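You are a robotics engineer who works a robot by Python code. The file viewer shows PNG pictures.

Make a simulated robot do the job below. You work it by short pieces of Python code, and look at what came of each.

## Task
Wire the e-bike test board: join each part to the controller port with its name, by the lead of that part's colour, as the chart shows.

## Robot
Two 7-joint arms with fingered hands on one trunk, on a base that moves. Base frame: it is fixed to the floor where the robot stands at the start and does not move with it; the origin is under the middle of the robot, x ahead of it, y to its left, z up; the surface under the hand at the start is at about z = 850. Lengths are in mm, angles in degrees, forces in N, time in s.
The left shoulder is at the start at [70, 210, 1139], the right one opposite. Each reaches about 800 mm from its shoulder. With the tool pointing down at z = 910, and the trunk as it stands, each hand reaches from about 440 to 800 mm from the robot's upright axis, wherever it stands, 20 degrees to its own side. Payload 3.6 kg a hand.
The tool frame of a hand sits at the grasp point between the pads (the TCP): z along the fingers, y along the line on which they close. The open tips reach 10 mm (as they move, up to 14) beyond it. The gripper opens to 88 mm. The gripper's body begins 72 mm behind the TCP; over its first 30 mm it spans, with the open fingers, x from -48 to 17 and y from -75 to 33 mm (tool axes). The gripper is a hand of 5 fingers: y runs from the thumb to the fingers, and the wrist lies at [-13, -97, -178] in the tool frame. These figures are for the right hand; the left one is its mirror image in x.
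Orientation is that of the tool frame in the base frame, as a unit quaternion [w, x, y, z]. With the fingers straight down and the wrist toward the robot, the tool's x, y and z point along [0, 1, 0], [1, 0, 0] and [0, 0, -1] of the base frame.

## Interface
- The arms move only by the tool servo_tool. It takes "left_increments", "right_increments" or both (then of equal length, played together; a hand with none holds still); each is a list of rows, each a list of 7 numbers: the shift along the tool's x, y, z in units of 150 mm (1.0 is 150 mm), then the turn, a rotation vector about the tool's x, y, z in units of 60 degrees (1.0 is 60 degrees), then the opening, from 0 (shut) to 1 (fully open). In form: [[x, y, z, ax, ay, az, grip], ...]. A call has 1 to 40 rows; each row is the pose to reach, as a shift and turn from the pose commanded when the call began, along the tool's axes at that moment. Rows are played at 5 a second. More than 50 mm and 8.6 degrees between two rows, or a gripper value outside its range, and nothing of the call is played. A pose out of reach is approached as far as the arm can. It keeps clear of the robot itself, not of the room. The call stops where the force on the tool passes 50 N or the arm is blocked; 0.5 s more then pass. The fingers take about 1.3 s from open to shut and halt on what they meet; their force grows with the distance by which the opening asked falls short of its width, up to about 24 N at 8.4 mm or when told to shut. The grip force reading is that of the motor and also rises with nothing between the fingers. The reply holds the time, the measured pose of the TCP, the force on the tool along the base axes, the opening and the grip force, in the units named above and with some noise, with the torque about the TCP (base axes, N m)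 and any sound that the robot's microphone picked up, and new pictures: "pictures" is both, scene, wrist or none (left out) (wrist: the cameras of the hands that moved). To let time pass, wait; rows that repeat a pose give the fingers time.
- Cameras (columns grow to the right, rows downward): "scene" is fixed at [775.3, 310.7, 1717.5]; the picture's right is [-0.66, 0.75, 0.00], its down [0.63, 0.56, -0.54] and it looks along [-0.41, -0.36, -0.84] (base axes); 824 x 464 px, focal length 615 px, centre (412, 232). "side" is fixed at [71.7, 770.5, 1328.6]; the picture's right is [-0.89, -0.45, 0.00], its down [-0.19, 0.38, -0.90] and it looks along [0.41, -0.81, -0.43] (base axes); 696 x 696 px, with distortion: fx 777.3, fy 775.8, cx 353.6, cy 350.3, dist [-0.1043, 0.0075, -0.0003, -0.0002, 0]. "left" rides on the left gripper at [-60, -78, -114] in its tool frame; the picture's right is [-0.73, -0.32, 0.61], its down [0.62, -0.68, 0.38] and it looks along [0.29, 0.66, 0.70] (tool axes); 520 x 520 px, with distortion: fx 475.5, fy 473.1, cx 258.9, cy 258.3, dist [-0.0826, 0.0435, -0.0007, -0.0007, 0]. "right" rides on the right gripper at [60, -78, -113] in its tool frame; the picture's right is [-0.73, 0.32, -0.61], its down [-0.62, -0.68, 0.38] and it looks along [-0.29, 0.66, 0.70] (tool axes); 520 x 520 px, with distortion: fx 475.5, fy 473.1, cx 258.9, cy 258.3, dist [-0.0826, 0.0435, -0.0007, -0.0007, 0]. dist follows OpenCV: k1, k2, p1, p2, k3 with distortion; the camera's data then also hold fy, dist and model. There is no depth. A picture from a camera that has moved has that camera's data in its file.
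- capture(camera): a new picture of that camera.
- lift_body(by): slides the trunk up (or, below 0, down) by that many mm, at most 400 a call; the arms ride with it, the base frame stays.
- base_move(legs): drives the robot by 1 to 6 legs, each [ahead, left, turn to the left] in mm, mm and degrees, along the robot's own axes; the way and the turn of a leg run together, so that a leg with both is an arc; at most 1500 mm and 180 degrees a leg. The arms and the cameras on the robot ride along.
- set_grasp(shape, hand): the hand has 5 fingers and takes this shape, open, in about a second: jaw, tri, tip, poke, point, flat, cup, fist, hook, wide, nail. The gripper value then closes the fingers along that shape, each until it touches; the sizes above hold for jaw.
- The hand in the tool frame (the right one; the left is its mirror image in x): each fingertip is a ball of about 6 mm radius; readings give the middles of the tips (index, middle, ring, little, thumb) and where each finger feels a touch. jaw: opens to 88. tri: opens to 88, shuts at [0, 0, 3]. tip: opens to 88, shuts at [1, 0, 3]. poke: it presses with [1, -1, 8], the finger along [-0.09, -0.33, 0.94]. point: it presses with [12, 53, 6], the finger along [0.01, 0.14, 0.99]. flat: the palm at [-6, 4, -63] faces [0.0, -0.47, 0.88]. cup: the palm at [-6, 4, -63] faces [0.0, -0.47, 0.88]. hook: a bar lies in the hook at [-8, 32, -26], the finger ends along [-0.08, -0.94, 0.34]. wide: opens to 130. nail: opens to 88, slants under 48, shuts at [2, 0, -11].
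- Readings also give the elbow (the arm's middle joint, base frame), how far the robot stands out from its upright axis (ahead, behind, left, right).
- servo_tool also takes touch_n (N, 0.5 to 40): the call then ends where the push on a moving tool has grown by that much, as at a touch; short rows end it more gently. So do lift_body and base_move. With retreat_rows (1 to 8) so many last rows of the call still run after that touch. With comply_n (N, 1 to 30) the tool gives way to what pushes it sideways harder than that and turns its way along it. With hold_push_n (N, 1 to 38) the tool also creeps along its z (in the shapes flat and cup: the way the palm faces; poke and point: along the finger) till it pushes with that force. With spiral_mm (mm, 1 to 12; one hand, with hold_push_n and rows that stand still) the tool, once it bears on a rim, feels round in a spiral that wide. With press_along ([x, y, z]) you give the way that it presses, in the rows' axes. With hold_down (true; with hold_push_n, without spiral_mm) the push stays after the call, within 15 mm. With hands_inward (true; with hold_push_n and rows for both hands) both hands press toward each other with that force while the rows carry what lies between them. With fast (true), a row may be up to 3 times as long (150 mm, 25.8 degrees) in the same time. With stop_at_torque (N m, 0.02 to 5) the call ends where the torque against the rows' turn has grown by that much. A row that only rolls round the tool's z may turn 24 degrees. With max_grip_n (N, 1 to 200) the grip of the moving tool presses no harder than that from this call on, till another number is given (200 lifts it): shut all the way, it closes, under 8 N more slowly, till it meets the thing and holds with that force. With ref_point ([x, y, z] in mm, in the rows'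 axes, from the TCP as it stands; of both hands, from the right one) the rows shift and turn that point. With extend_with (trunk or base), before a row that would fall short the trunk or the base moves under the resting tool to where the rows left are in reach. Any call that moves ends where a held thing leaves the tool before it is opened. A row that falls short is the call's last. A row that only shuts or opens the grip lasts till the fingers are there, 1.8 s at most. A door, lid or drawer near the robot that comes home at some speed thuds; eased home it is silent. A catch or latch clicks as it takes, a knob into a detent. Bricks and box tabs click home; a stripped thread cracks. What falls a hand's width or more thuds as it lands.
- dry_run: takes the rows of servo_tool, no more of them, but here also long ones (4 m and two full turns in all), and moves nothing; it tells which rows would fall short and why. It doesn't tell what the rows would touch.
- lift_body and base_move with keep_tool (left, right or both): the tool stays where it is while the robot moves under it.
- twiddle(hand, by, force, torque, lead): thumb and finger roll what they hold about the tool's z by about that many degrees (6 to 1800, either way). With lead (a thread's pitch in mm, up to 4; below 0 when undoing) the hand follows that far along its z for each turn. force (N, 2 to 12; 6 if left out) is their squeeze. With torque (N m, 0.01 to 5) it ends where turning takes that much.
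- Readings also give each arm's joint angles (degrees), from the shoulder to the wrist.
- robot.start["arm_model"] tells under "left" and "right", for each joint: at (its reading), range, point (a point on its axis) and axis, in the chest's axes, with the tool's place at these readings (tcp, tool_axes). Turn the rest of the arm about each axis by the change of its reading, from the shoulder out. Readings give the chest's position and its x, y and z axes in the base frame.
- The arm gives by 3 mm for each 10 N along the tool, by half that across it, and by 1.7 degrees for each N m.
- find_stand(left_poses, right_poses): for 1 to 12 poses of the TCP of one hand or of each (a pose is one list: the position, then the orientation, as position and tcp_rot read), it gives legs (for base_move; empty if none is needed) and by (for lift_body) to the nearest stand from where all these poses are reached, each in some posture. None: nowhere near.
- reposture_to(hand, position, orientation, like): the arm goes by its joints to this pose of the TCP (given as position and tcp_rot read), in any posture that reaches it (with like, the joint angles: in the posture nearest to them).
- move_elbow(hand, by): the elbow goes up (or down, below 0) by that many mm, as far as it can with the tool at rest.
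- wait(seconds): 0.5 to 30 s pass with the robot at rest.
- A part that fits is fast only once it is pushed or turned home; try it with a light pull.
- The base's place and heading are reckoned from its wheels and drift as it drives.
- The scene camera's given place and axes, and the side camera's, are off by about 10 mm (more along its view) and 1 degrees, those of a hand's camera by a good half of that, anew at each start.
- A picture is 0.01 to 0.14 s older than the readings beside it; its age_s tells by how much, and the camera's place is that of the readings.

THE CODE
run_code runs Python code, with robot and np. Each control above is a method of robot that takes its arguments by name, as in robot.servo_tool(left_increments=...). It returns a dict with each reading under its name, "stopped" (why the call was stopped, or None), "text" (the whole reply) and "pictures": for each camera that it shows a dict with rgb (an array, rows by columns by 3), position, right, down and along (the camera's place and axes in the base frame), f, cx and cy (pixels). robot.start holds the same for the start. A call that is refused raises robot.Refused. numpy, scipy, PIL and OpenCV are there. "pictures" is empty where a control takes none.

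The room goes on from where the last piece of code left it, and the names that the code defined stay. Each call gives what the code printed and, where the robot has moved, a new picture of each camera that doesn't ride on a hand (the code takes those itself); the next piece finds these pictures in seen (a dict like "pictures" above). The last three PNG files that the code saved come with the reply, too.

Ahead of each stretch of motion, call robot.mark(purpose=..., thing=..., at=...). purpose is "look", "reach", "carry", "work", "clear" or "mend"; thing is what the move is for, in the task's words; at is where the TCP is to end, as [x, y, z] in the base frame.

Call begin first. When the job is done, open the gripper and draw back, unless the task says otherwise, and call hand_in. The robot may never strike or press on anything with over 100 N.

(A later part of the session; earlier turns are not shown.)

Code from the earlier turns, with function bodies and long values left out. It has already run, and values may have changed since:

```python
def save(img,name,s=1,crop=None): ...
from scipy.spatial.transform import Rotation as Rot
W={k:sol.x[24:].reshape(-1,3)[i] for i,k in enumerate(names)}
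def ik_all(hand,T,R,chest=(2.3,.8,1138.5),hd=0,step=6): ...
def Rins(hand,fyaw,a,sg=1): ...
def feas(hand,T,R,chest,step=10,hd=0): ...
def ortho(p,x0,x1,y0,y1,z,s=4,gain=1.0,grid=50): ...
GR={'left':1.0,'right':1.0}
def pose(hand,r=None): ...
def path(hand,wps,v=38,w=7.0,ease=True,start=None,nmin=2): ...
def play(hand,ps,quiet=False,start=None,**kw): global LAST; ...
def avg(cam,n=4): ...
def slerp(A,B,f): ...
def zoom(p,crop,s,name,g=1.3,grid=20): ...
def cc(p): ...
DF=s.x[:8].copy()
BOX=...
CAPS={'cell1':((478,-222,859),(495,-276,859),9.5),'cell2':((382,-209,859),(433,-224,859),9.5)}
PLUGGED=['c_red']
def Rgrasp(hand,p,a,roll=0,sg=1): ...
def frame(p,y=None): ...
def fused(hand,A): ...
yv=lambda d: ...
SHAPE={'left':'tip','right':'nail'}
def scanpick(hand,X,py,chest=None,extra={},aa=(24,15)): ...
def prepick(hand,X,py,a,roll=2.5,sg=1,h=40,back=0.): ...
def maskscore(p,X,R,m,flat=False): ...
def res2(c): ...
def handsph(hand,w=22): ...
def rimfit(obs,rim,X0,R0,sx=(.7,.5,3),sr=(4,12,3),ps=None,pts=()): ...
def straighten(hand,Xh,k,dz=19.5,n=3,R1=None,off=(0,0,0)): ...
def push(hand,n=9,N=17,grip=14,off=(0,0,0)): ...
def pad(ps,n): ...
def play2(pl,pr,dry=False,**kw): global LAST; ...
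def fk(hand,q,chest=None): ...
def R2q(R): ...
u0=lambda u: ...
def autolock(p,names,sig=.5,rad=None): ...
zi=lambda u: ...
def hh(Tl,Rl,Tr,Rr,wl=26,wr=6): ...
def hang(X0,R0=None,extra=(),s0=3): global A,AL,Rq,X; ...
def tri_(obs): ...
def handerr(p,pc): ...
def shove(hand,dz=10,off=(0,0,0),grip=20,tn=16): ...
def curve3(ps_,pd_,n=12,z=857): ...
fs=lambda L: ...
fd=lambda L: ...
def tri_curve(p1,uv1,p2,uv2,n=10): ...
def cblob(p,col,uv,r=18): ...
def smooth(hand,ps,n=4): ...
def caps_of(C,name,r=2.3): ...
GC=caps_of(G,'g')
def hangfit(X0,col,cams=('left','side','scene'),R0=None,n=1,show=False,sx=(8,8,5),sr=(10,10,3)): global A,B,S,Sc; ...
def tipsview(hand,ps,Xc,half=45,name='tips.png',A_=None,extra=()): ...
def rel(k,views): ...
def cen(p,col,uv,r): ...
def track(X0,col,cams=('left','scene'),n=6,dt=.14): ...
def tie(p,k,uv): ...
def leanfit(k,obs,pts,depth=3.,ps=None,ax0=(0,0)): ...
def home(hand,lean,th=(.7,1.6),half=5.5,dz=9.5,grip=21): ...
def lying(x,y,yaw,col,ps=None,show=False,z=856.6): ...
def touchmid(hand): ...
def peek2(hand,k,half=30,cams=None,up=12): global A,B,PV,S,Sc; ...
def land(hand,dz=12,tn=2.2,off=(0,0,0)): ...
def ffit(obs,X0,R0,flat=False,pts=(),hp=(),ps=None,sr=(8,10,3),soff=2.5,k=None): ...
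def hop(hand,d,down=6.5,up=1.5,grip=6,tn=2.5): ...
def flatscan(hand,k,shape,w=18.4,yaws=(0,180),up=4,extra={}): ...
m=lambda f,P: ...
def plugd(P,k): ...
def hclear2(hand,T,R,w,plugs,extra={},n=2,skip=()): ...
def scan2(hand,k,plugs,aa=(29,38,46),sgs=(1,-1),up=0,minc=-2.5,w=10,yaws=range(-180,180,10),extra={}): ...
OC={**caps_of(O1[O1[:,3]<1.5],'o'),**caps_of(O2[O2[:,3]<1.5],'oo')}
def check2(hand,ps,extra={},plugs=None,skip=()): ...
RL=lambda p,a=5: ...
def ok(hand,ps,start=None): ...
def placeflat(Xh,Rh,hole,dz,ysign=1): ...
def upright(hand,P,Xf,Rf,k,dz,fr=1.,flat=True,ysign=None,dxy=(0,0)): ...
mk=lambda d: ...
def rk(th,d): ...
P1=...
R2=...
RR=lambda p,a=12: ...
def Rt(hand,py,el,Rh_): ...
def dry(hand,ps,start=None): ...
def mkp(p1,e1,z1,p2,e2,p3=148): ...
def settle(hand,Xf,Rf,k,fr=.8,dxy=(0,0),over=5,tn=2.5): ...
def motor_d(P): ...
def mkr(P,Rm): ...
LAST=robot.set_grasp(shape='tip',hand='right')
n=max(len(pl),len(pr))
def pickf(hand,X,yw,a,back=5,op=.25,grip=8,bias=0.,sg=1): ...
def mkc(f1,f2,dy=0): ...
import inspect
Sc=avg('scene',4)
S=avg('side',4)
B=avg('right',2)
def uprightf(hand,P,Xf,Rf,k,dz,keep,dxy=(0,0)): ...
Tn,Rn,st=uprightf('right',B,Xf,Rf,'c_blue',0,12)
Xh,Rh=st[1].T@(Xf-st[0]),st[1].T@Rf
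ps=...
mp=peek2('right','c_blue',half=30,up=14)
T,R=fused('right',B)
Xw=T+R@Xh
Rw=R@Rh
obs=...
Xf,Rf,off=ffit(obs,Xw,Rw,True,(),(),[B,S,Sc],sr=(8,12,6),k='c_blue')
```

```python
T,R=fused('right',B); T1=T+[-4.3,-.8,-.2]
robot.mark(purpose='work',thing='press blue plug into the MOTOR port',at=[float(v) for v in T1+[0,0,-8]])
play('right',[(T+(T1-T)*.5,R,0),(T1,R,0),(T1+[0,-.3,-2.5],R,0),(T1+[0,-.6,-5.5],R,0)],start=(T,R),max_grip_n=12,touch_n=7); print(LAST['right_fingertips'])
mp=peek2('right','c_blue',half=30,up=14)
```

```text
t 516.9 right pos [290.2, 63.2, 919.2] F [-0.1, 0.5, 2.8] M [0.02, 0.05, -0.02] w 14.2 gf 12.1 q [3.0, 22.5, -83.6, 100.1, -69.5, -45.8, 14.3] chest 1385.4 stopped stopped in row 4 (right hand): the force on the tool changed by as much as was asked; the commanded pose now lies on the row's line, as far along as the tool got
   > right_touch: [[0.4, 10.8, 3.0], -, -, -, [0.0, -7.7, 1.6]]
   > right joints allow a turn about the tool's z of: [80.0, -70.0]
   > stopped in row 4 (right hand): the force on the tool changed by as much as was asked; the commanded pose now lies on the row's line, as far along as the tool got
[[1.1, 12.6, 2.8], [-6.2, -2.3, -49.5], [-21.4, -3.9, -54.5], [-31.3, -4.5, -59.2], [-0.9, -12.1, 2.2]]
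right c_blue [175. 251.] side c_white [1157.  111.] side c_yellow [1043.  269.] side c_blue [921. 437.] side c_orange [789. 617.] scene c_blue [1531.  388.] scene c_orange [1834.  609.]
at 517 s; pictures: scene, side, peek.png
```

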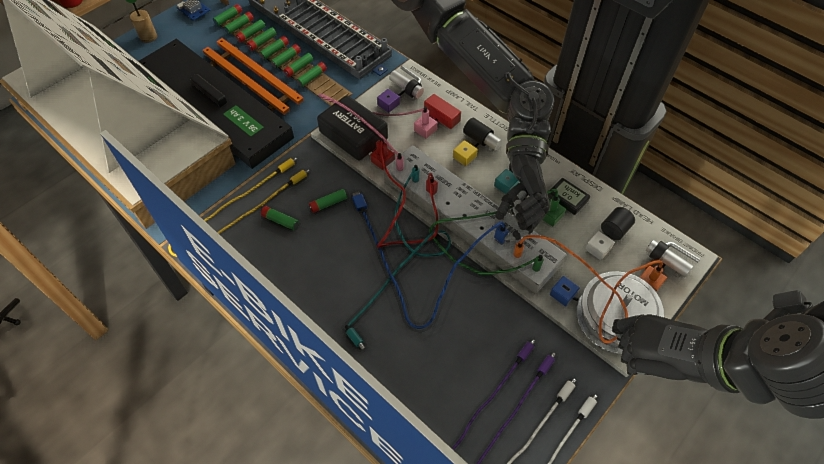

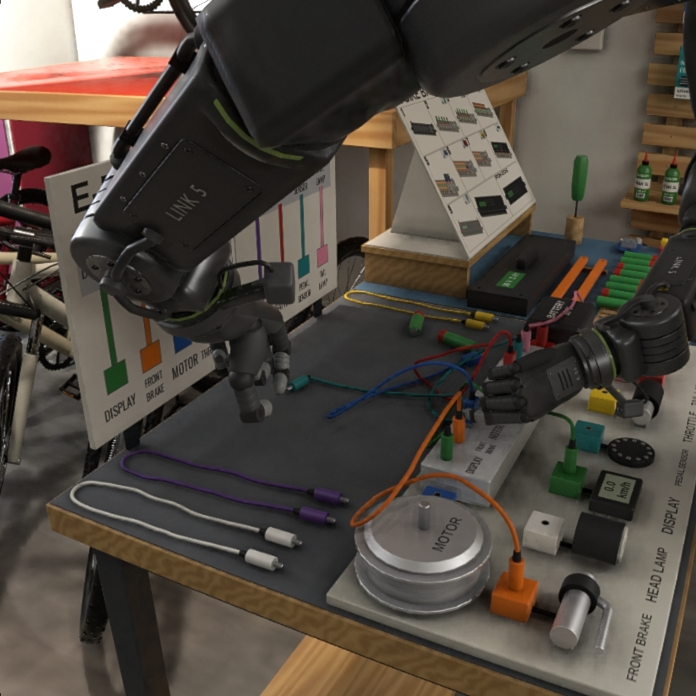

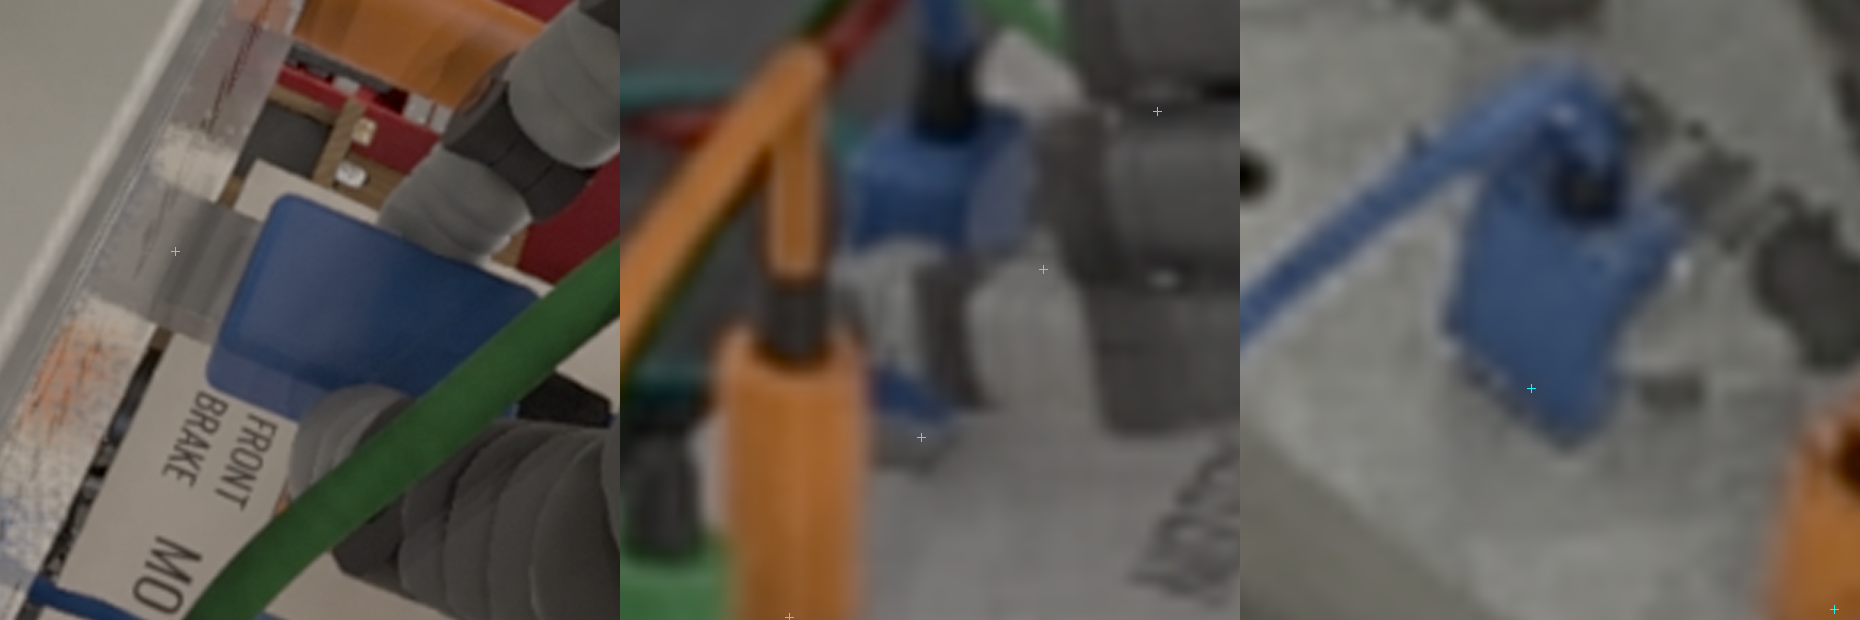

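```python
T,R=fused('right',B); X0=W['c_blue']+[0,0,19.5]; R0=frame(np.array([0,0,-1.]),np.array([0,1.,0]))
obs=[(B,'b',[mp[0](*u) for u in [(295,196),(340,213),(378,228),(490,273),(532,293),(206,372),(240,400),(295,421)]]),
     (B,'p',[mp[0](*u) for u in [(225,205),(255,218),(165,320),(205,340)]]),
     (S,'b',[mp[1](*u) for u in [(1030,130),(1030,230),(845,165),(845,235),(945,420)]]),
     (Sc,'b',[mp[2](*u) for u in [(1447,325),(1500,395),(1565,448),(1690,230),(1460,250),(1478,185),(1610,410)]])]
Xf,Rf,off=ffit(obs,X0,R0,True,(),(),[B,S,Sc],sr=(8,12,6),k='c_blue'); print(Rf.round(2))
```

```text
ffit [ 0.2  0.9  0.4 -0.6 -1.5  4.3 -2.2  0.  -1.2] res [-1.  -1.1 -0.5  0.8 -0.1  0.3  0.3 -1.   1.1  1.1 -0.2  0.9  0.   2.3  1.1 -0.4 -0.2 -0.6  0.7  0.9  0.3  0.  -0.4 -1.4] axis [ 0.03  0.01 -1.  ]
   ball-hole [ 0.8  1.1 -3.2] centre [ 0.2  0.9 19.9]
[[-1.    0.07  0.03]
 [ 0.07  1.    0.01]
 [-0.03  0.01 -1.  ]]
at 517 s; pictures: fit.png
```

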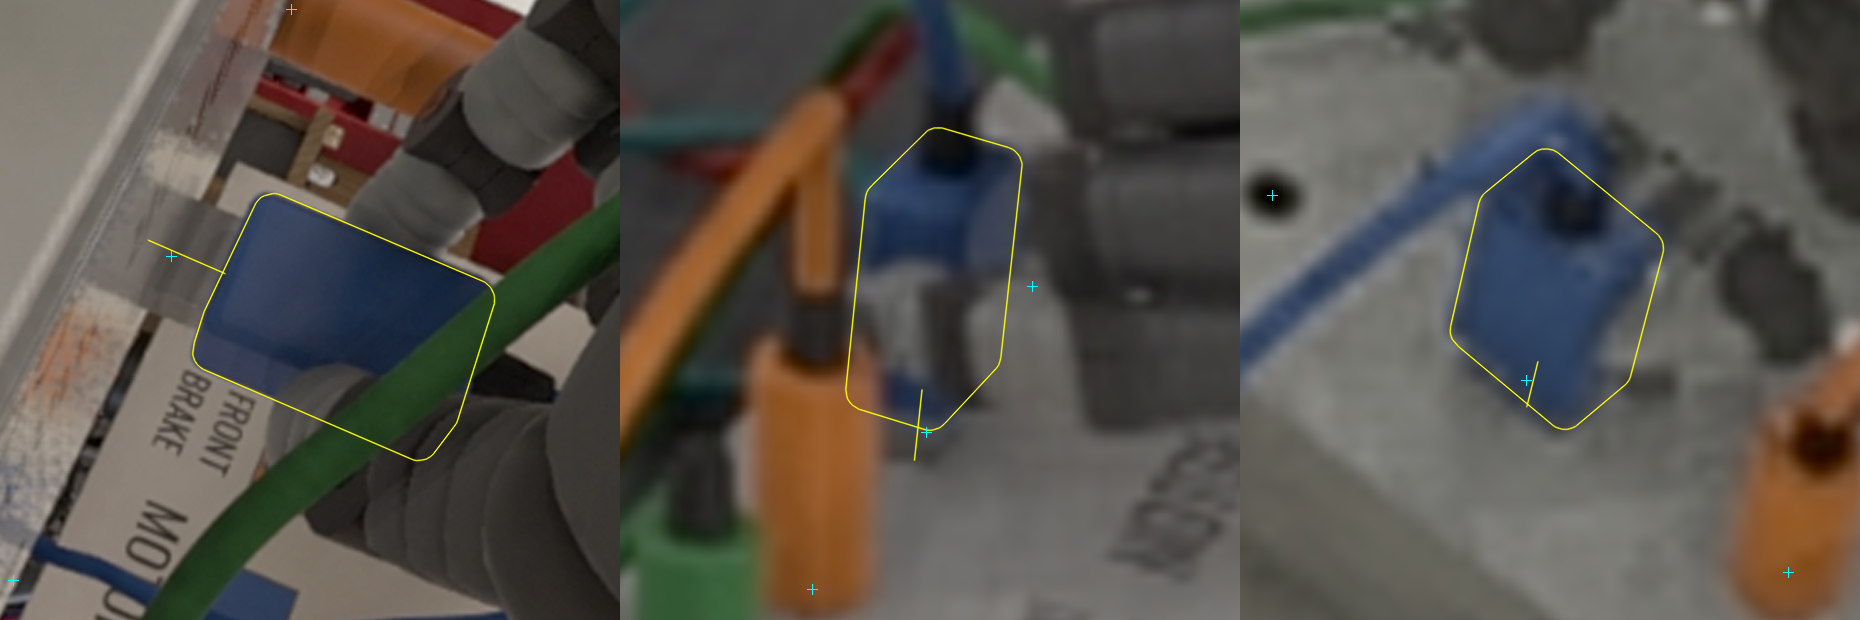

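```python
print(shove('right',12,(.5,-1.8,0),21,20))
mp=peek2('right','c_blue',half=30,up=14)
```

```text
t 518.2 right pos [289.5, 61.8, 911.5] F [-0.4, 3.4, 13.3] M [0.14, -0.03, 0.02] w 12.4 gf 21.2 q [2.9, 22.2, -83.6, 97.9, -71.9, -45.1, 17.2] chest 1386.3 stopped None
   > right_touch: [[-0.8, 11.5, 2.7], -, -, -, [-2.2, -7.0, 1.9]]
   > right joints allow a turn about the tool's z of: [80.0, -70.0]
   > heard: snap
[[-0.1, 14.4, 3.2], [-6.2, -2.3, -49.5], [-21.4, -3.9, -54.5], [-31.3, -4.5, -59.2], [-3.5, -10.5, 1.9]]
True
right c_blue [175. 252.] side c_white [1157.  111.] side c_yellow [1043.  269.] side c_blue [921. 437.] side c_orange [789. 617.] scene c_blue [1531.  388.] scene c_orange [1834.  609.]
at 518 s; pictures: scene, side, peek.png
```

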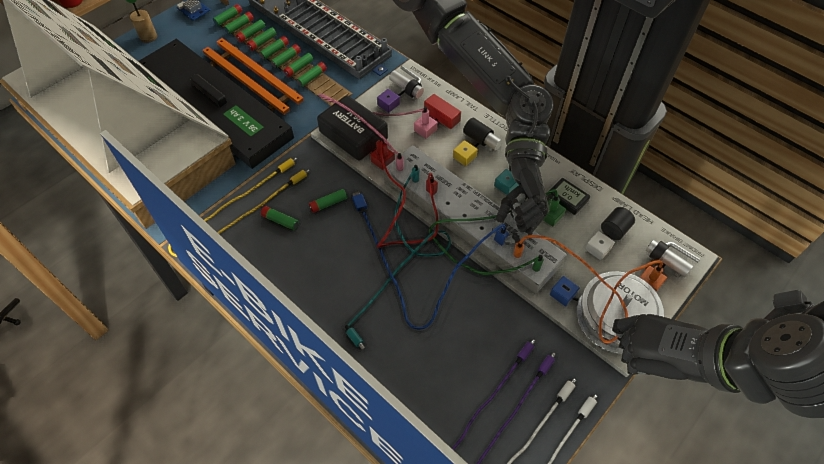

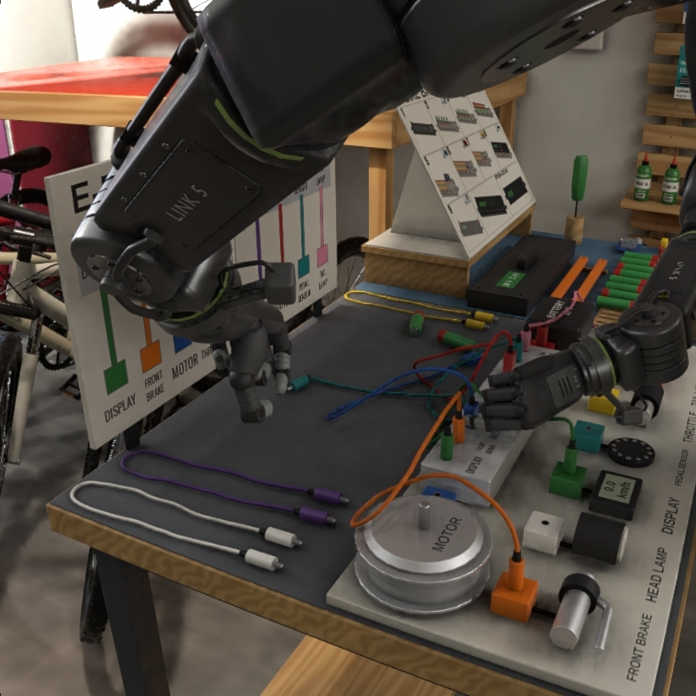

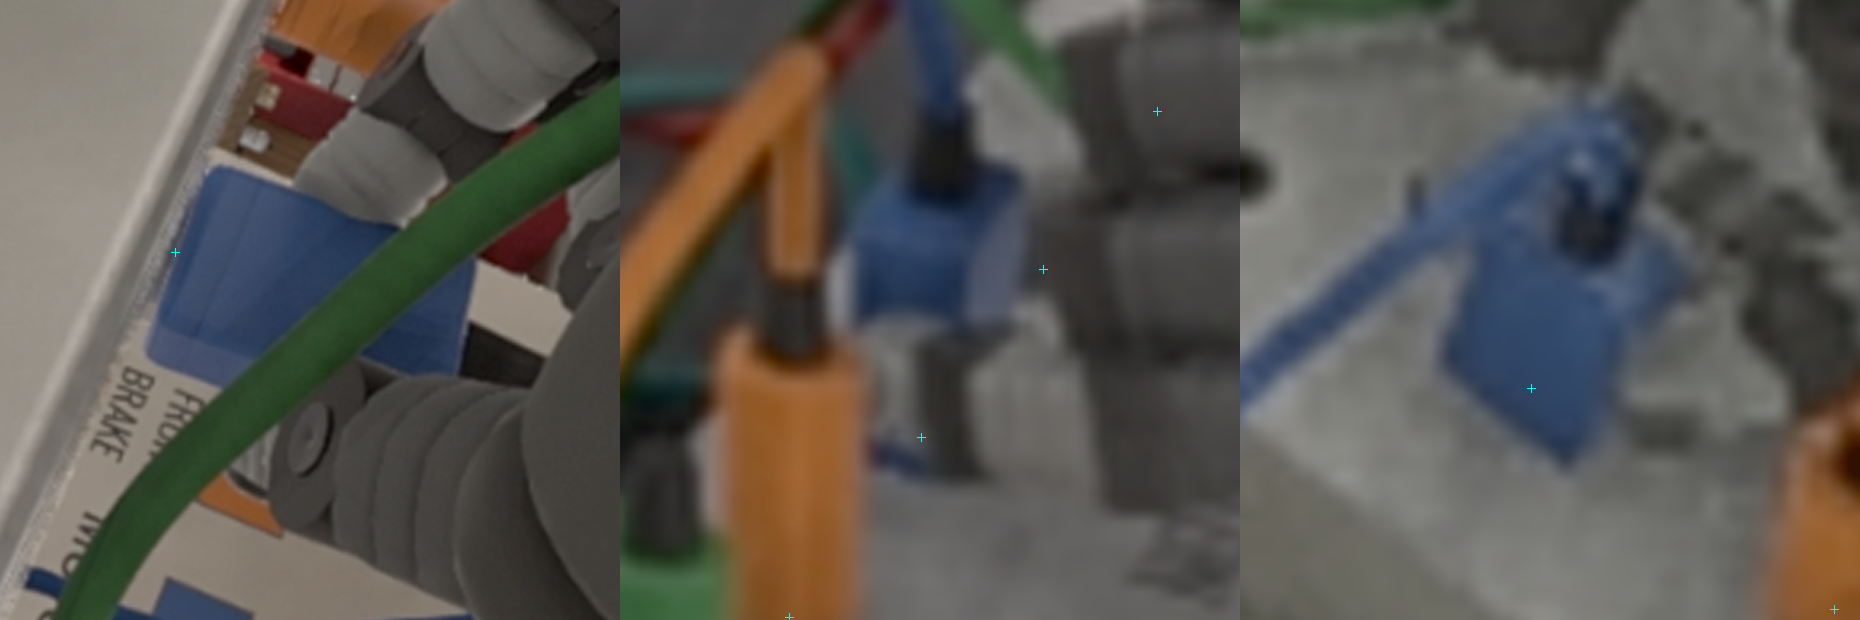

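```python
PLUGGED.append('c_blue')
Sc=avg('scene',8); S=avg('side',8)
im=ortho(cc(Sc),320,620,-340,120,855,s=3,gain=1.5); save(im,'a.png')
mS=zoom(S,(380,290,560,440),7,'b.png'); mC=zoom(Sc,(290,160,470,290),7,'c.png')
print(CAPS.keys(), BOX.keys())
```

```text
dict_keys(['cell1', 'cell2']) dict_keys(['mat', 'board', 'ctl', 'batt', 'motor', 'shaft', 'chart', 'tail', 'thr', 'rb', 'fb', 'hl', 'disp', 'pack', 'stand', 'stand2', 'p_purple', 'p_pink', 'p_yellow', 'p_teal', 'p_green', 'p_white', 'p_red', 'p_blue', 'p_orange'])
at 518 s; pictures: a.png, b.png, c.png
```

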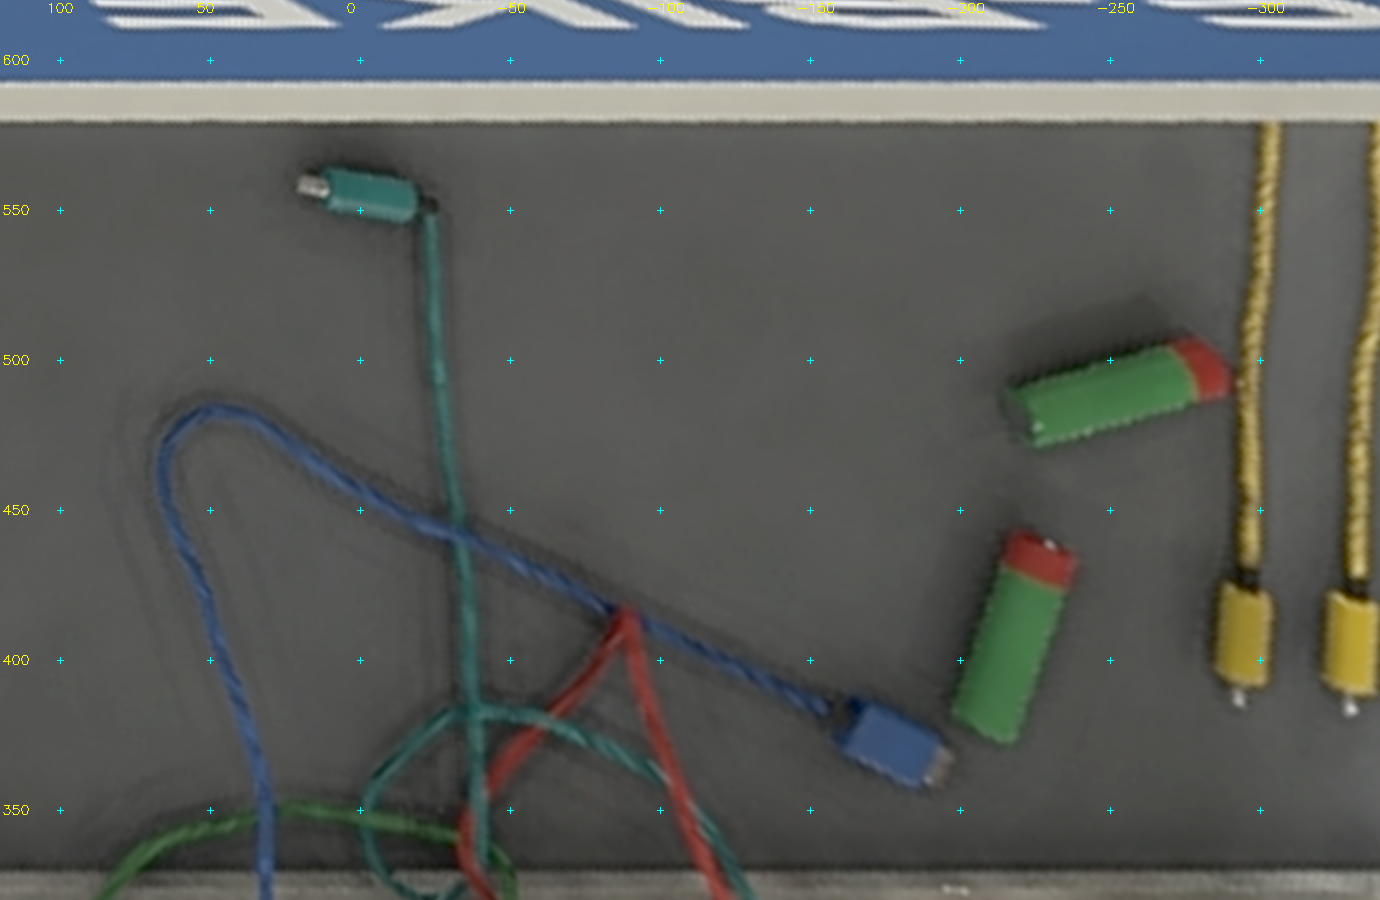

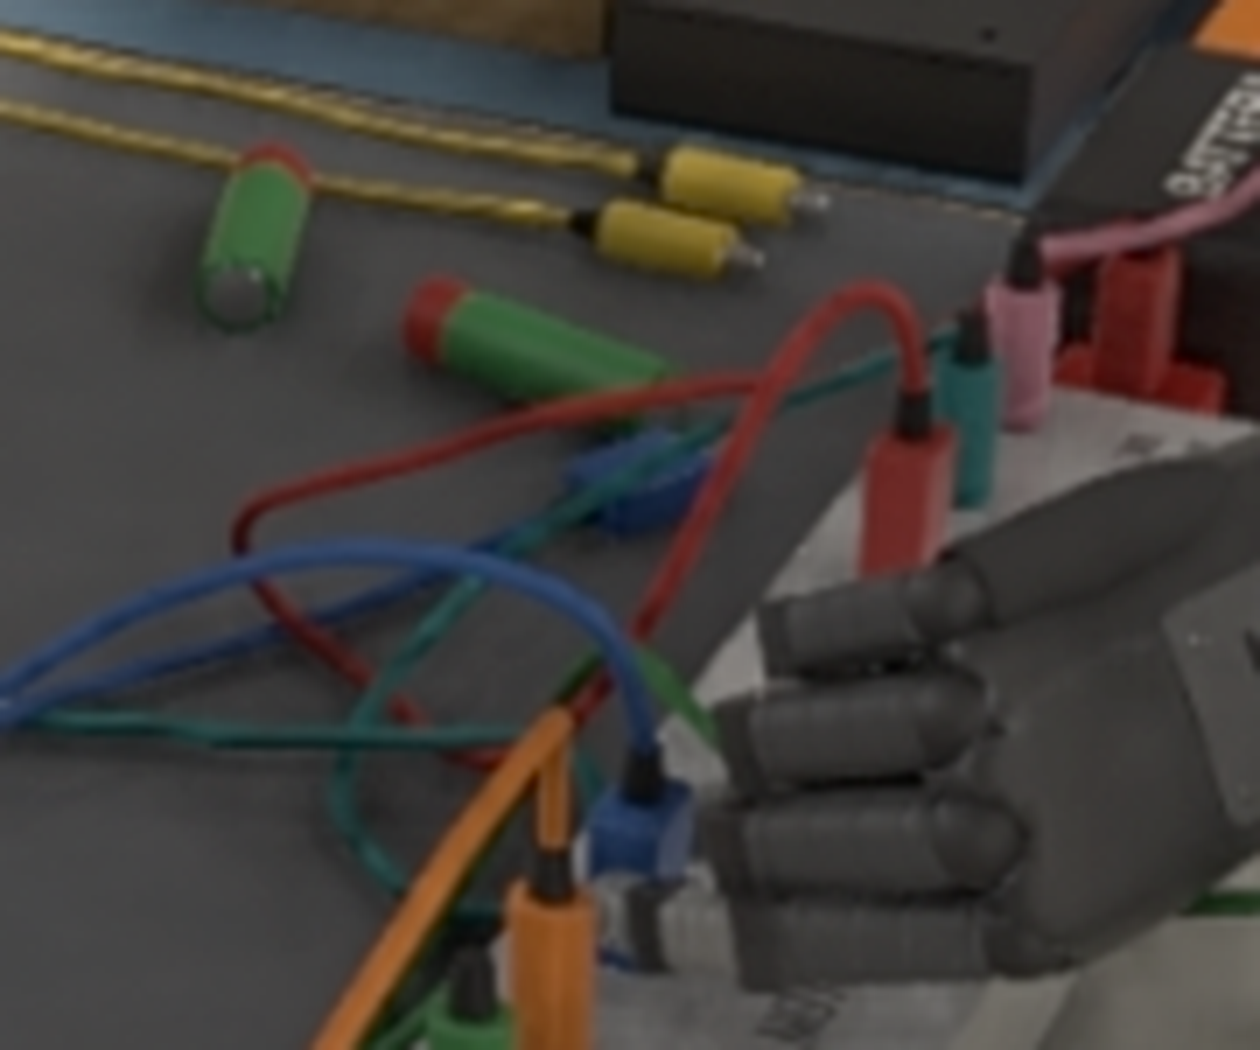

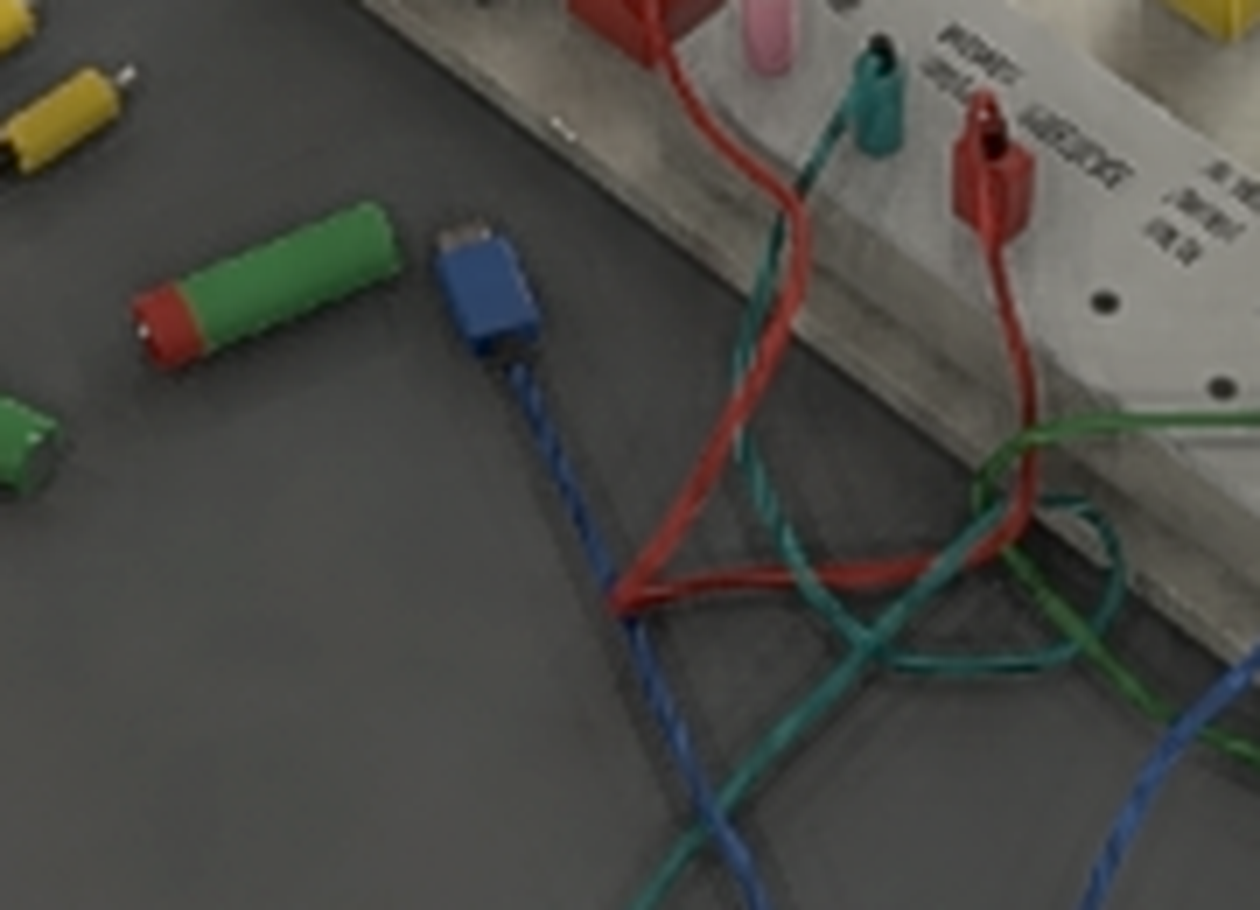

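```python
Xb,yb=lying(372,-175,243,'blue',ps=[Sc],show=True); print(Xb,yb)
ch=LAST['chest position']
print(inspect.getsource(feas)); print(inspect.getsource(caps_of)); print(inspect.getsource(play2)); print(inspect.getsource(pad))
print('OC',np.array(OC).round()); print('GC',np.array(GC).round()); print('R2',np.array(R2).round()); print(BOX['motor'],BOX['shaft'])
for hand in('left','right'):
  for sg in(1,-1):
    for a in(15,25,33,42):
        Rg=Rgrasp(hand,yv(yb),a,0,sg); Tg=np.array([Xb[0],Xb[1],858.5])-yv(yb)*5-Rg@np.array([0,-.3,2.8])
        print(hand,sg,a,round(feas(hand,Tg,Rg,ch,15)[0]),hclear2(hand,Tg,Rg,22,PLUGGED,{},3,('mat',)))
```

```text
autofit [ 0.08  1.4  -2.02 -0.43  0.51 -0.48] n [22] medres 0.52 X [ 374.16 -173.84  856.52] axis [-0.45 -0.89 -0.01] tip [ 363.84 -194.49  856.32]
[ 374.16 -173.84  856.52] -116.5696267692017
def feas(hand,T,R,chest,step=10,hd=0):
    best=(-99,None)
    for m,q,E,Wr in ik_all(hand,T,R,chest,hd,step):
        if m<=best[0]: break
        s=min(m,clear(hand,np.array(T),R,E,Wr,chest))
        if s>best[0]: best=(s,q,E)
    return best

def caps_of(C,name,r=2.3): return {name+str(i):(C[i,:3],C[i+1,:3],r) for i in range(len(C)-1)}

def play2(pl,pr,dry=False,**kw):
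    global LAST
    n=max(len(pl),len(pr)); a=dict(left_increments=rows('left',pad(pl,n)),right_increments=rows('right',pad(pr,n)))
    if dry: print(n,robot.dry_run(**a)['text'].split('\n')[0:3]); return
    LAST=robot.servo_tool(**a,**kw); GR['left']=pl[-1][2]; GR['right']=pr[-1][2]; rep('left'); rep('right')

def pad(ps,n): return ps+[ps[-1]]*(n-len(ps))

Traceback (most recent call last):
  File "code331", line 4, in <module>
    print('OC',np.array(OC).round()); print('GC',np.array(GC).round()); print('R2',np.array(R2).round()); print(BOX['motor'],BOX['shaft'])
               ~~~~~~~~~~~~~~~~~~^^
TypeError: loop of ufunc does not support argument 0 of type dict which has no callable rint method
at 518 s; pictures: fit.png
```

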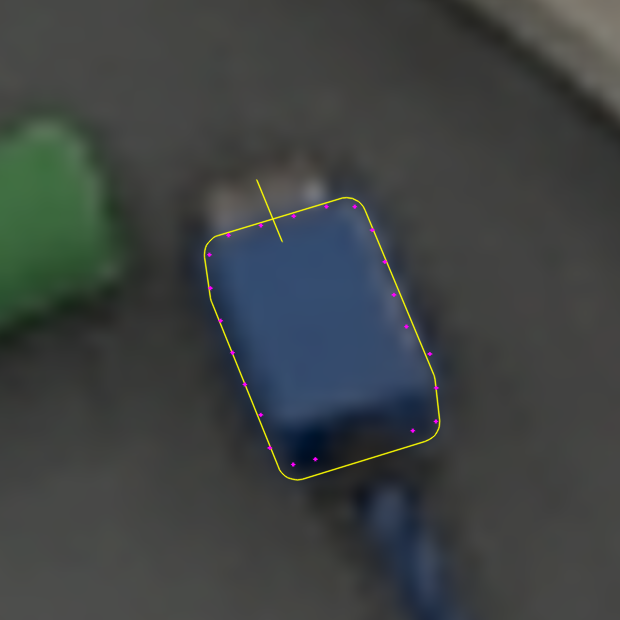

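```python
print('OC',[(k,np.round(v[0]).tolist()) for k,v in OC.items()]); print('R2',np.array(R2).round()); print(BOX['motor'],BOX['shaft'],BOX['p_blue'])
for hand in('left','right'):
  for sg in(1,-1):
    for a in(15,25,33,42):
        Rg=Rgrasp(hand,yv(yb),a,0,sg); Tg=np.array([Xb[0],Xb[1],858.5])-yv(yb)*5-Rg@np.array([0,-.3,2.8])
        print(hand,sg,a,round(feas(hand,Tg,Rg,ch,15)[0]),hclear2(hand,Tg,Rg,22,PLUGGED,{},3,('mat',)),hclear2(hand,Tg,Rg,22,[],caps_of(np.array(R2),'R'),1,('mat','cell2','board')))
for hand in('left','right'):
  for a in (25,33,42,50):
    R=Rins(hand,0,a,1); T=W['p_blue']+[0,0,18]-R@np.array([0,-.3,2.8])
    print(hand,a,round(feas(hand,T,R,ch,15)[0]),hclear2(hand,T,R,16,PLUGGED,{},3,('p_blue',)),hclear2(hand,T,R,16,[],OC,2,list(BOX)))
```

```text
OC [('o0', [303.0, 104.0, 944.0]), ('o1', [292.0, 114.0, 960.0]), ('o2', [287.0, 132.0, 970.0]), ('o3', [279.0, 150.0, 965.0]), ('o4', [285.0, 171.0, 974.0]), ('o5', [284.0, 190.0, 972.0]), ('o6', [285.0, 209.0, 968.0]), ('o7', [285.0, 227.0, 964.0]), ('o8', [285.0, 245.0, 959.0]), ('o9', [286.0, 262.0, 952.0]), ('o10', [291.0, 278.0, 941.0]), ('o11', [299.0, 289.0, 928.0]), ('o12', [313.0, 291.0, 914.0]), ('oo0', [329.0, 279.0, 901.0]), ('oo1', [322.0, 267.0, 911.0]), ('oo2', [312.0, 259.0, 923.0]), ('oo3', [299.0, 256.0, 933.0]), ('oo4', [286.0, 252.0, 943.0]), ('oo5', [271.0, 250.0, 950.0]), ('oo6', [256.0, 250.0, 957.0]), ('oo7', [239.0, 254.0, 959.0]), ('oo8', [220.0, 261.0, 957.0])]
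R2 [[ 293. -201.  912.   17.]
 [ 300. -190.  912.    0.]
 [ 310. -176.  905.    0.]
 [ 319. -157.  903.    0.]
 [ 326. -134.  908.    0.]
 [ 332. -112.  913.    0.]
 [ 346.  -94.  916.    0.]
 [ 362.  -88.  911.    0.]
 [ 378.  -83.  905.    0.]
 [ 393.  -81.  897.    0.]
 [ 407.  -80.  888.    0.]
 [ 420.  -81.  877.    5.]]
((218, 212, 0), (326, 320, 906)) ((266, 260, 0), (278, 272, 932)) ((np.float64(269.1953283539792), np.float64(172.83302493051463), np.float64(785.1609174134471)), (np.float64(299.1953283539792), np.float64(202.83302493051463), np.float64(885.1609174134471)))
left 1 15 24 [(18.3, 'board', 15), (20.3, 'cell2', 3), (24.3, 'ctl', 18)] [(7.9, 'R4', 21)]
left 1 25 27 [(18.6, 'board', 15), (22.6, 'cell2', 3), (27.0, 'in_c_red', 68)] [(6.1, 'R5', 68)]
left 1 33 29 [(18.6, 'board', 15), (24.3, 'cell2', 2), (28.6, 'in_c_red', 69)] [(0.8, 'R6', 68)]
left 1 42 30 [(18.4, 'board', 15), (25.9, 'cell2', 0), (31.0, 'ctl', 15)] [(-4.9, 'R7', 68)]
left -1 15 -99 [(20.3, 'board', 3), (24.3, 'cell2', 15), (28.8, 'ctl', 51)] [(23.1, 'R3', 9)]
left -1 25 -99 [(20.6, 'board', 3), (26.6, 'cell2', 14), (31.2, 'ctl', 51)] [(25.4, 'R3', 38)]
left -1 33 -99 [(20.7, 'board', 3), (28.0, 'cell2', 12), (34.3, 'ctl', 51)] [(22.8, 'R6', 11)]
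left -1 42 -99 [(20.8, 'board', 3), (29.2, 'cell2', 12), (36.4, 'ctl', 3)] [(18.4, 'R7', 11)]
right 1 15 11 [(16.3, 'cell2', 12), (20.4, 'board', 2), (31.9, 'ctl', 7)] [(18.1, 'R7', 48)]
right 1 25 5 [(16.3, 'cell2', 12), (21.0, 'board', 2), (34.3, 'ctl', 7)] [(10.3, 'R8', 48)]
right 1 33 -4 [(16.3, 'cell2', 12), (21.4, 'board', 2), (36.1, 'ctl', 7)] [(5.9, 'R8', 48)]
right 1 42 -99 [(16.3, 'cell2', 12), (21.8, 'board', 2), (37.2, 'ctl', 3)] [(2.5, 'R9', 64)]
right -1 15 12 [(17.1, 'cell2', 0), (21.3, 'in_c_teal', 68), (23.3, 'board', 13)] [(10.3, 'R4', 23)]
right -1 25 5 [(17.1, 'cell2', 0), (23.6, 'board', 13), (23.7, 'in_c_teal', 68)] [(7.1, 'R5', 23)]
right -1 33 0 [(17.0, 'cell2', 0), (23.7, 'board', 12), (27.2, 'in_c_red', 68)] [(2.9, 'R5', 23)]
right -1 42 -4 [(17.0, 'cell2', 0), (23.7, 'board', 12), (27.9, 'in_c_red', 68)] [(-2.9, 'R6', 23)]
left 25 29 [(-2.7, 'fb', 75), (-2.6, 'motor', 14), (5.4, 'ctl', 3)] [(-4.1, 'oo8', 68), (4.0, 'oo7', 68)]
left 33 33 [(-0.8, 'motor', 13), (7.4, 'ctl', 3), (15.9, 'in_p_orange', 75)] [(-0.9, 'oo8', 68), (1.2, 'oo7', 68)]
left 42 29 [(1.2, 'motor', 13), (9.6, 'ctl', 3), (19.5, 'in_p_orange', 75)] [(1.0, 'o3', 50), (3.4, 'o4', 50)]
left 50 27 [(2.9, 'motor', 13), (11.4, 'ctl', 3), (20.0, 'in_c_green', 27)] [(-5.0, 'o3', 49), (-3.4, 'o4', 49)]
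right 25 25 [(-4.8, 'motor', 3), (8.9, 'ctl', 13), (12.2, 'p_green', 75)] [(11.2, 'o5', 51), (11.2, 'o6', 51)]
right 33 26 [(-3.5, 'motor', 3), (9.3, 'ctl', 13), (18.9, 'in_p_green', 75)] [(5.9, 'o5', 51), (5.9, 'o6', 51)]
right 42 26 [(-2.3, 'motor', 2), (9.3, 'ctl', 12), (22.4, 'in_p_green', 75)] [(-0.5, 'o5', 50), (-0.4, 'o6', 50)]
right 50 27 [(-1.7, 'motor', 2), (9.3, 'ctl', 12), (24.3, 'in_c_green', 13)] [(-4.9, 'o5', 50), (-4.9, 'o6', 50)]
at 518 s; pictures: none, as the robot has not moved
```

```python
print(SHAPE); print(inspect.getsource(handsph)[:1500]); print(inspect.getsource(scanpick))
old=dict(SHAPE); SHAPE['left']=SHAPE['right']='nail'
for hand in('left','right'):
    scan2(hand,'c_purple',PLUGGED,aa=(29,),sgs=(1,),minc=0)
    scan2(hand,'c_white',PLUGGED+['c_purple'],aa=(29,),sgs=(1,),minc=0)
    for nm,X in(('pu1',(398,201)),('pu2',(394,237)),('w1',(407,281))):
        Tg,Rg=prepick(hand,np.array([*X,856.5]),180,28,h=0); print(hand,nm,feas(hand,Tg,Rg,ch,15)[0])
SHAPE.update(old)
```

```text
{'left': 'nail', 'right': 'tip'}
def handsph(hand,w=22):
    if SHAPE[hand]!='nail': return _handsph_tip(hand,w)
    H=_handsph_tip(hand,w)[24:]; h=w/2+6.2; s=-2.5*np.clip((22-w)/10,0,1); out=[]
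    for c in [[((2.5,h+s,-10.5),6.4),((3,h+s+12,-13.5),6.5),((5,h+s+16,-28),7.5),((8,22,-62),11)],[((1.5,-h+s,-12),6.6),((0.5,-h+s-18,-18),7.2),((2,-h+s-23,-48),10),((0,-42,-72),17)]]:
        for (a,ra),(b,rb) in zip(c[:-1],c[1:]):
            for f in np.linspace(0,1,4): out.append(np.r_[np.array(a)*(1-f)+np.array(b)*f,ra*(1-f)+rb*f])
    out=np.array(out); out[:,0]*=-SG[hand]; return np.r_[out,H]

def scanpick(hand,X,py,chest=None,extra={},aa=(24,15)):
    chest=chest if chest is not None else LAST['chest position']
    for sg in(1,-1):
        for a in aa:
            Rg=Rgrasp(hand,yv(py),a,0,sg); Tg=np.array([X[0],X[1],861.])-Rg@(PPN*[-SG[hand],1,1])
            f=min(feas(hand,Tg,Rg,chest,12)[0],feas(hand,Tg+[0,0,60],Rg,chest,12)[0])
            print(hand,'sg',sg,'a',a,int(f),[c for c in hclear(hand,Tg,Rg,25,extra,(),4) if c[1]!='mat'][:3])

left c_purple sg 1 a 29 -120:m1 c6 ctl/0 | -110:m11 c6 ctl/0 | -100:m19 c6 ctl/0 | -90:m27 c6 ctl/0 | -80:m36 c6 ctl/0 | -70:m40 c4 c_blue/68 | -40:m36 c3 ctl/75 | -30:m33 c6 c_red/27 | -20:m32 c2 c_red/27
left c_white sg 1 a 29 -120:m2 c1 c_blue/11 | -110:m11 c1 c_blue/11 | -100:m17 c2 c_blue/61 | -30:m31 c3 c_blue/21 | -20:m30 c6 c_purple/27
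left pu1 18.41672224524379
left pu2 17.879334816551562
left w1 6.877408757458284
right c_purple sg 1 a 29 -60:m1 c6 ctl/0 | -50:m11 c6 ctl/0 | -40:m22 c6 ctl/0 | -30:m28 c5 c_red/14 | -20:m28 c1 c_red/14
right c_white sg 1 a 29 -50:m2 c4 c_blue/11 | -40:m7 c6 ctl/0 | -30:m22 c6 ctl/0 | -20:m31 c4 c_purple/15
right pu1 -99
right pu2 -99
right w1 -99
at 518 s; pictures: none, as the robot has not moved
```

```python
T,R=pose('right')
robot.mark(purpose='clear',thing='blue plug in the MOTOR port',at=[float(v) for v in T+[-12,-8,75]])
ps=[(T+[.3,.7,3],R,0),(T+[.3,1,4],R,.2),(T+[.3,1,4],R,.25),(T+[0,1,8],R,.25),(T+[-3,1,20],R,.25),(T+[-8,-1,42],R,.25),(T+[-12,-8,70],R,.25)]
play('right',ps,max_grip_n=10)
B=avg('right',2); save(B['rgb'],'c.png',1.5)
```

```text
t 520.6 right pos [281.0, 54.5, 977.0] F [-0.3, -0.1, 0.6] M [-0.02, 0.02, -0.01] w 22.4 gf 0.1 q [1.4, 26.4, -82.8, 114.5, -61.6, -49.7, 1.2] chest 1385.7 stopped None
   > right joints allow a turn about the tool's z of: [100.0, -50.0]
at 521 s; pictures: scene, side, c.png
```

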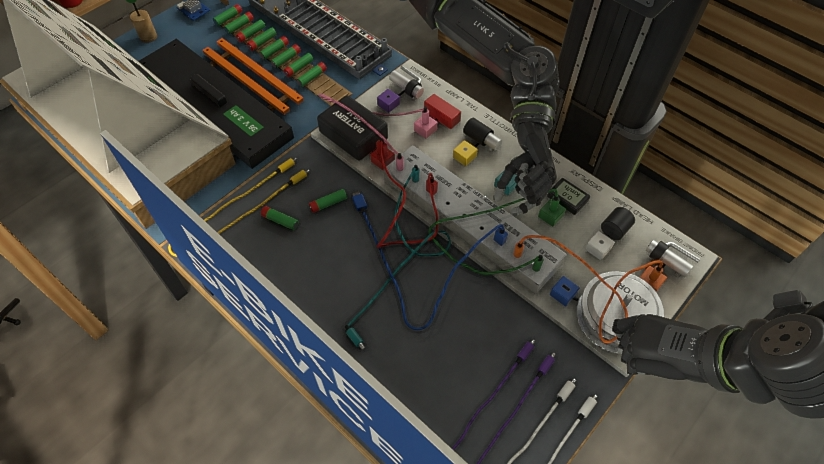

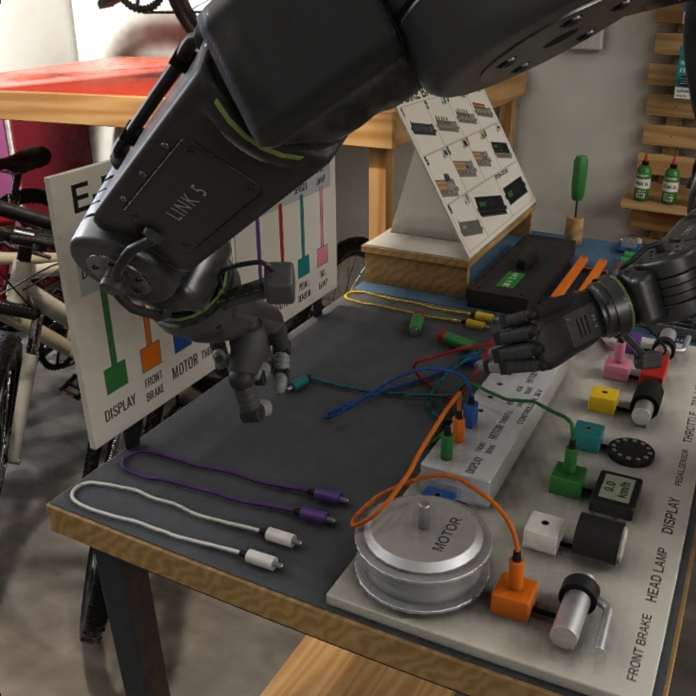

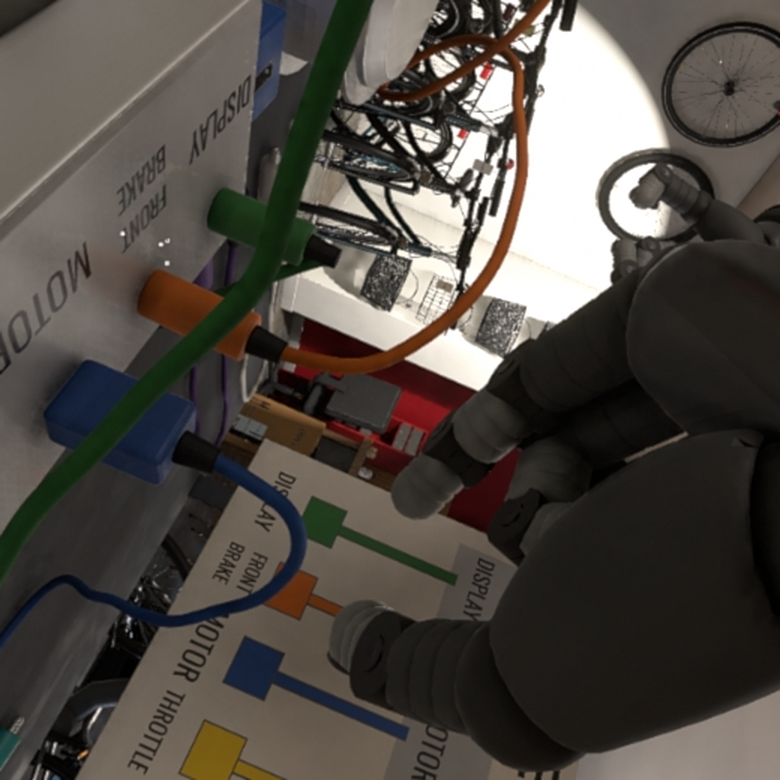

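```python
ch=LAST['chest position']
SHAPE['left']='tip'
aB=38; Rg=Rgrasp('left',yv(yb),aB,0,1); Tg=np.array([Xb[0],Xb[1],858.5])-yv(yb)*5-Rg@np.array([0,-.3,2.8])
TL,RLc=pose('left'); TR,RRc=pose('right')
g0=GR['left']; GR['left']=1.
pl=smooth('left',path('left',[((420,120,1040),slerp(RLc,Rg,.45),.5),((395,-110,990),Rg,.27),(Tg+[0,0,70],Rg,.27),(Tg+[0,0,45],Rg,.27)],v=30,w=6),3)
Ry=Rgrasp('right',yv(180),28,0,1)
pr=smooth('right',path('right',[((300,-60,1030),slerp(RRc,Ry,.2),.25),((385,-260,1040),slerp(RRc,Ry,.75),.25),((400,-340,1020),Ry,.25)],v=32,w=6.5),3)
GR['left']=g0
check2('left',pl); check2('right',pr); play2(pl,pr,dry=True)
n=max(len(pl),len(pr)); P1=pad(pl,n); P2=pad(pr,n)
def hh2(a,b):
    H1=handsph('left',25); H2=handsph('right',25); p=a[0]+H1[:,:3]@a[1].T; q=b[0]+H2[:,:3]@b[1].T
    return (np.linalg.norm(p[:,None]-q[None],axis=2)-H1[:,3][:,None]-H2[:,3][None]).min()
print([int(hh2(a,b)) for a,b in zip(P1,P2)])
```

```text
Traceback (most recent call last):
  File "code335", line 10, in <module>
    check2('left',pl); check2('right',pr); play2(pl,pr,dry=True)
    ~~~~~~^^^^^^^^^^^
  File "code242", line 4, in check2
    mg.append(int(feas(hand,p,R,ch,15)[0])); cl.append((hclear2(hand,p,R,max(10,88*g),plugs or PLUGGED,extra,1,skip)[0],i))
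                  ~~~~^^^^^^^^^^^^^^^^
  File "code7", line 10, in feas
    for m,q,E,Wr in ik_all(hand,T,R,chest,hd,step):
                    ~~~~~~^^^^^^^^^^^^^^^^^^^^^^^^
  File "code6", line 19, in ik_all
    d0=U0+Ry(-q4)@F0; u0=d0/L; e0=nrm(U0-u0*(U0@u0)); B0=np.c_[u0,e0,np.cross(u0,e0)]
          ~~^^^^^
TypeError: 'numpy.ndarray' object is not callable
at 521 s; pictures: none, as the robot has not moved
```

```python
def Ry(a): c,s=np.cos(a),np.sin(a); return np.array([[c,0,s],[0,1,0],[-s,0,c]])
print([ (o[1].round()) for o in ik_all('right',*pose('right'),ch,0,3) if abs(o[1]-LAST['right_joint angles']).max()<6][:2],LAST['right_joint angles'])
check2('left',pl); check2('right',pr); play2(pl,pr,dry=True)
n=max(len(pl),len(pr)); P1=pad(pl,n); P2=pad(pr,n)
def hh2(a,b):
    H1=handsph('left',25); H2=handsph('right',25); p=a[0]+H1[:,:3]@a[1].T; q=b[0]+H2[:,:3]@b[1].T
    return (np.linalg.norm(p[:,None]-q[None],axis=2)-H1[:,3][:,None]-H2[:,3][None]).min()
print([int(hh2(a,b)) for a,b in zip(P1,P2)])
```

```text
[array([  3.,  27., -84., 115., -61., -50.,   2.]), array([  0.,  27., -81., 115., -61., -48.,   0.])] [1.4, 26.4, -82.8, 114.5, -61.6, -49.7, 1.2]
left 22 margin [27, 29, 32, 37, 38, 37, 36, 36, 36, 35, 35, 36, 37, 38, 40, 43, 45, 41, 37, 35, 34, 33]
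  clear [((38.8, 'cell2', 0), 21), ((40.8, 'ctl', 12), 20), ((44.6, 'ctl', 12), 19), ((55.6, 'ctl', 12), 18)]
right 19 margin [27, 23, 17, 11, 5, 2, 2, 3, 7, 12, 18, 25, 33, 26, 17, 16, 7, 0, -2]
  clear [((-7.9, 'stand2', 70), 18), ((-5.1, 'stand2', 70), 17), ((3.9, 'stand2', 69), 16), ((21.3, 'stand2', 70), 15)]
22 ['every row is in reach', 'left fingertips at the last pose, as now bent (base frame): [[396.0, -171.0, 915.0], [388.0, -139.0, 932.0], [393.0, -124.0, 930.0], [395.0, -114.0, 928.0], [361.0, -153.0, 916.0]]', 'right fingertips at the last pose, as now bent (base frame): [[395.0, -325.0, 1017.0], [422.0, -345.0, 1051.0], [437.0, -349.0, 1051.0], [448.0, -349.0, 1052.0], [396.0, -359.0, 1018.0]]']
[238, 237, 237, 236, 235, 233, 229, 223, 217, 210, 203, 196, 191, 185, 179, 173, 168, 161, 156, 156, 158, 160]
at 521 s; pictures: scene, side
```

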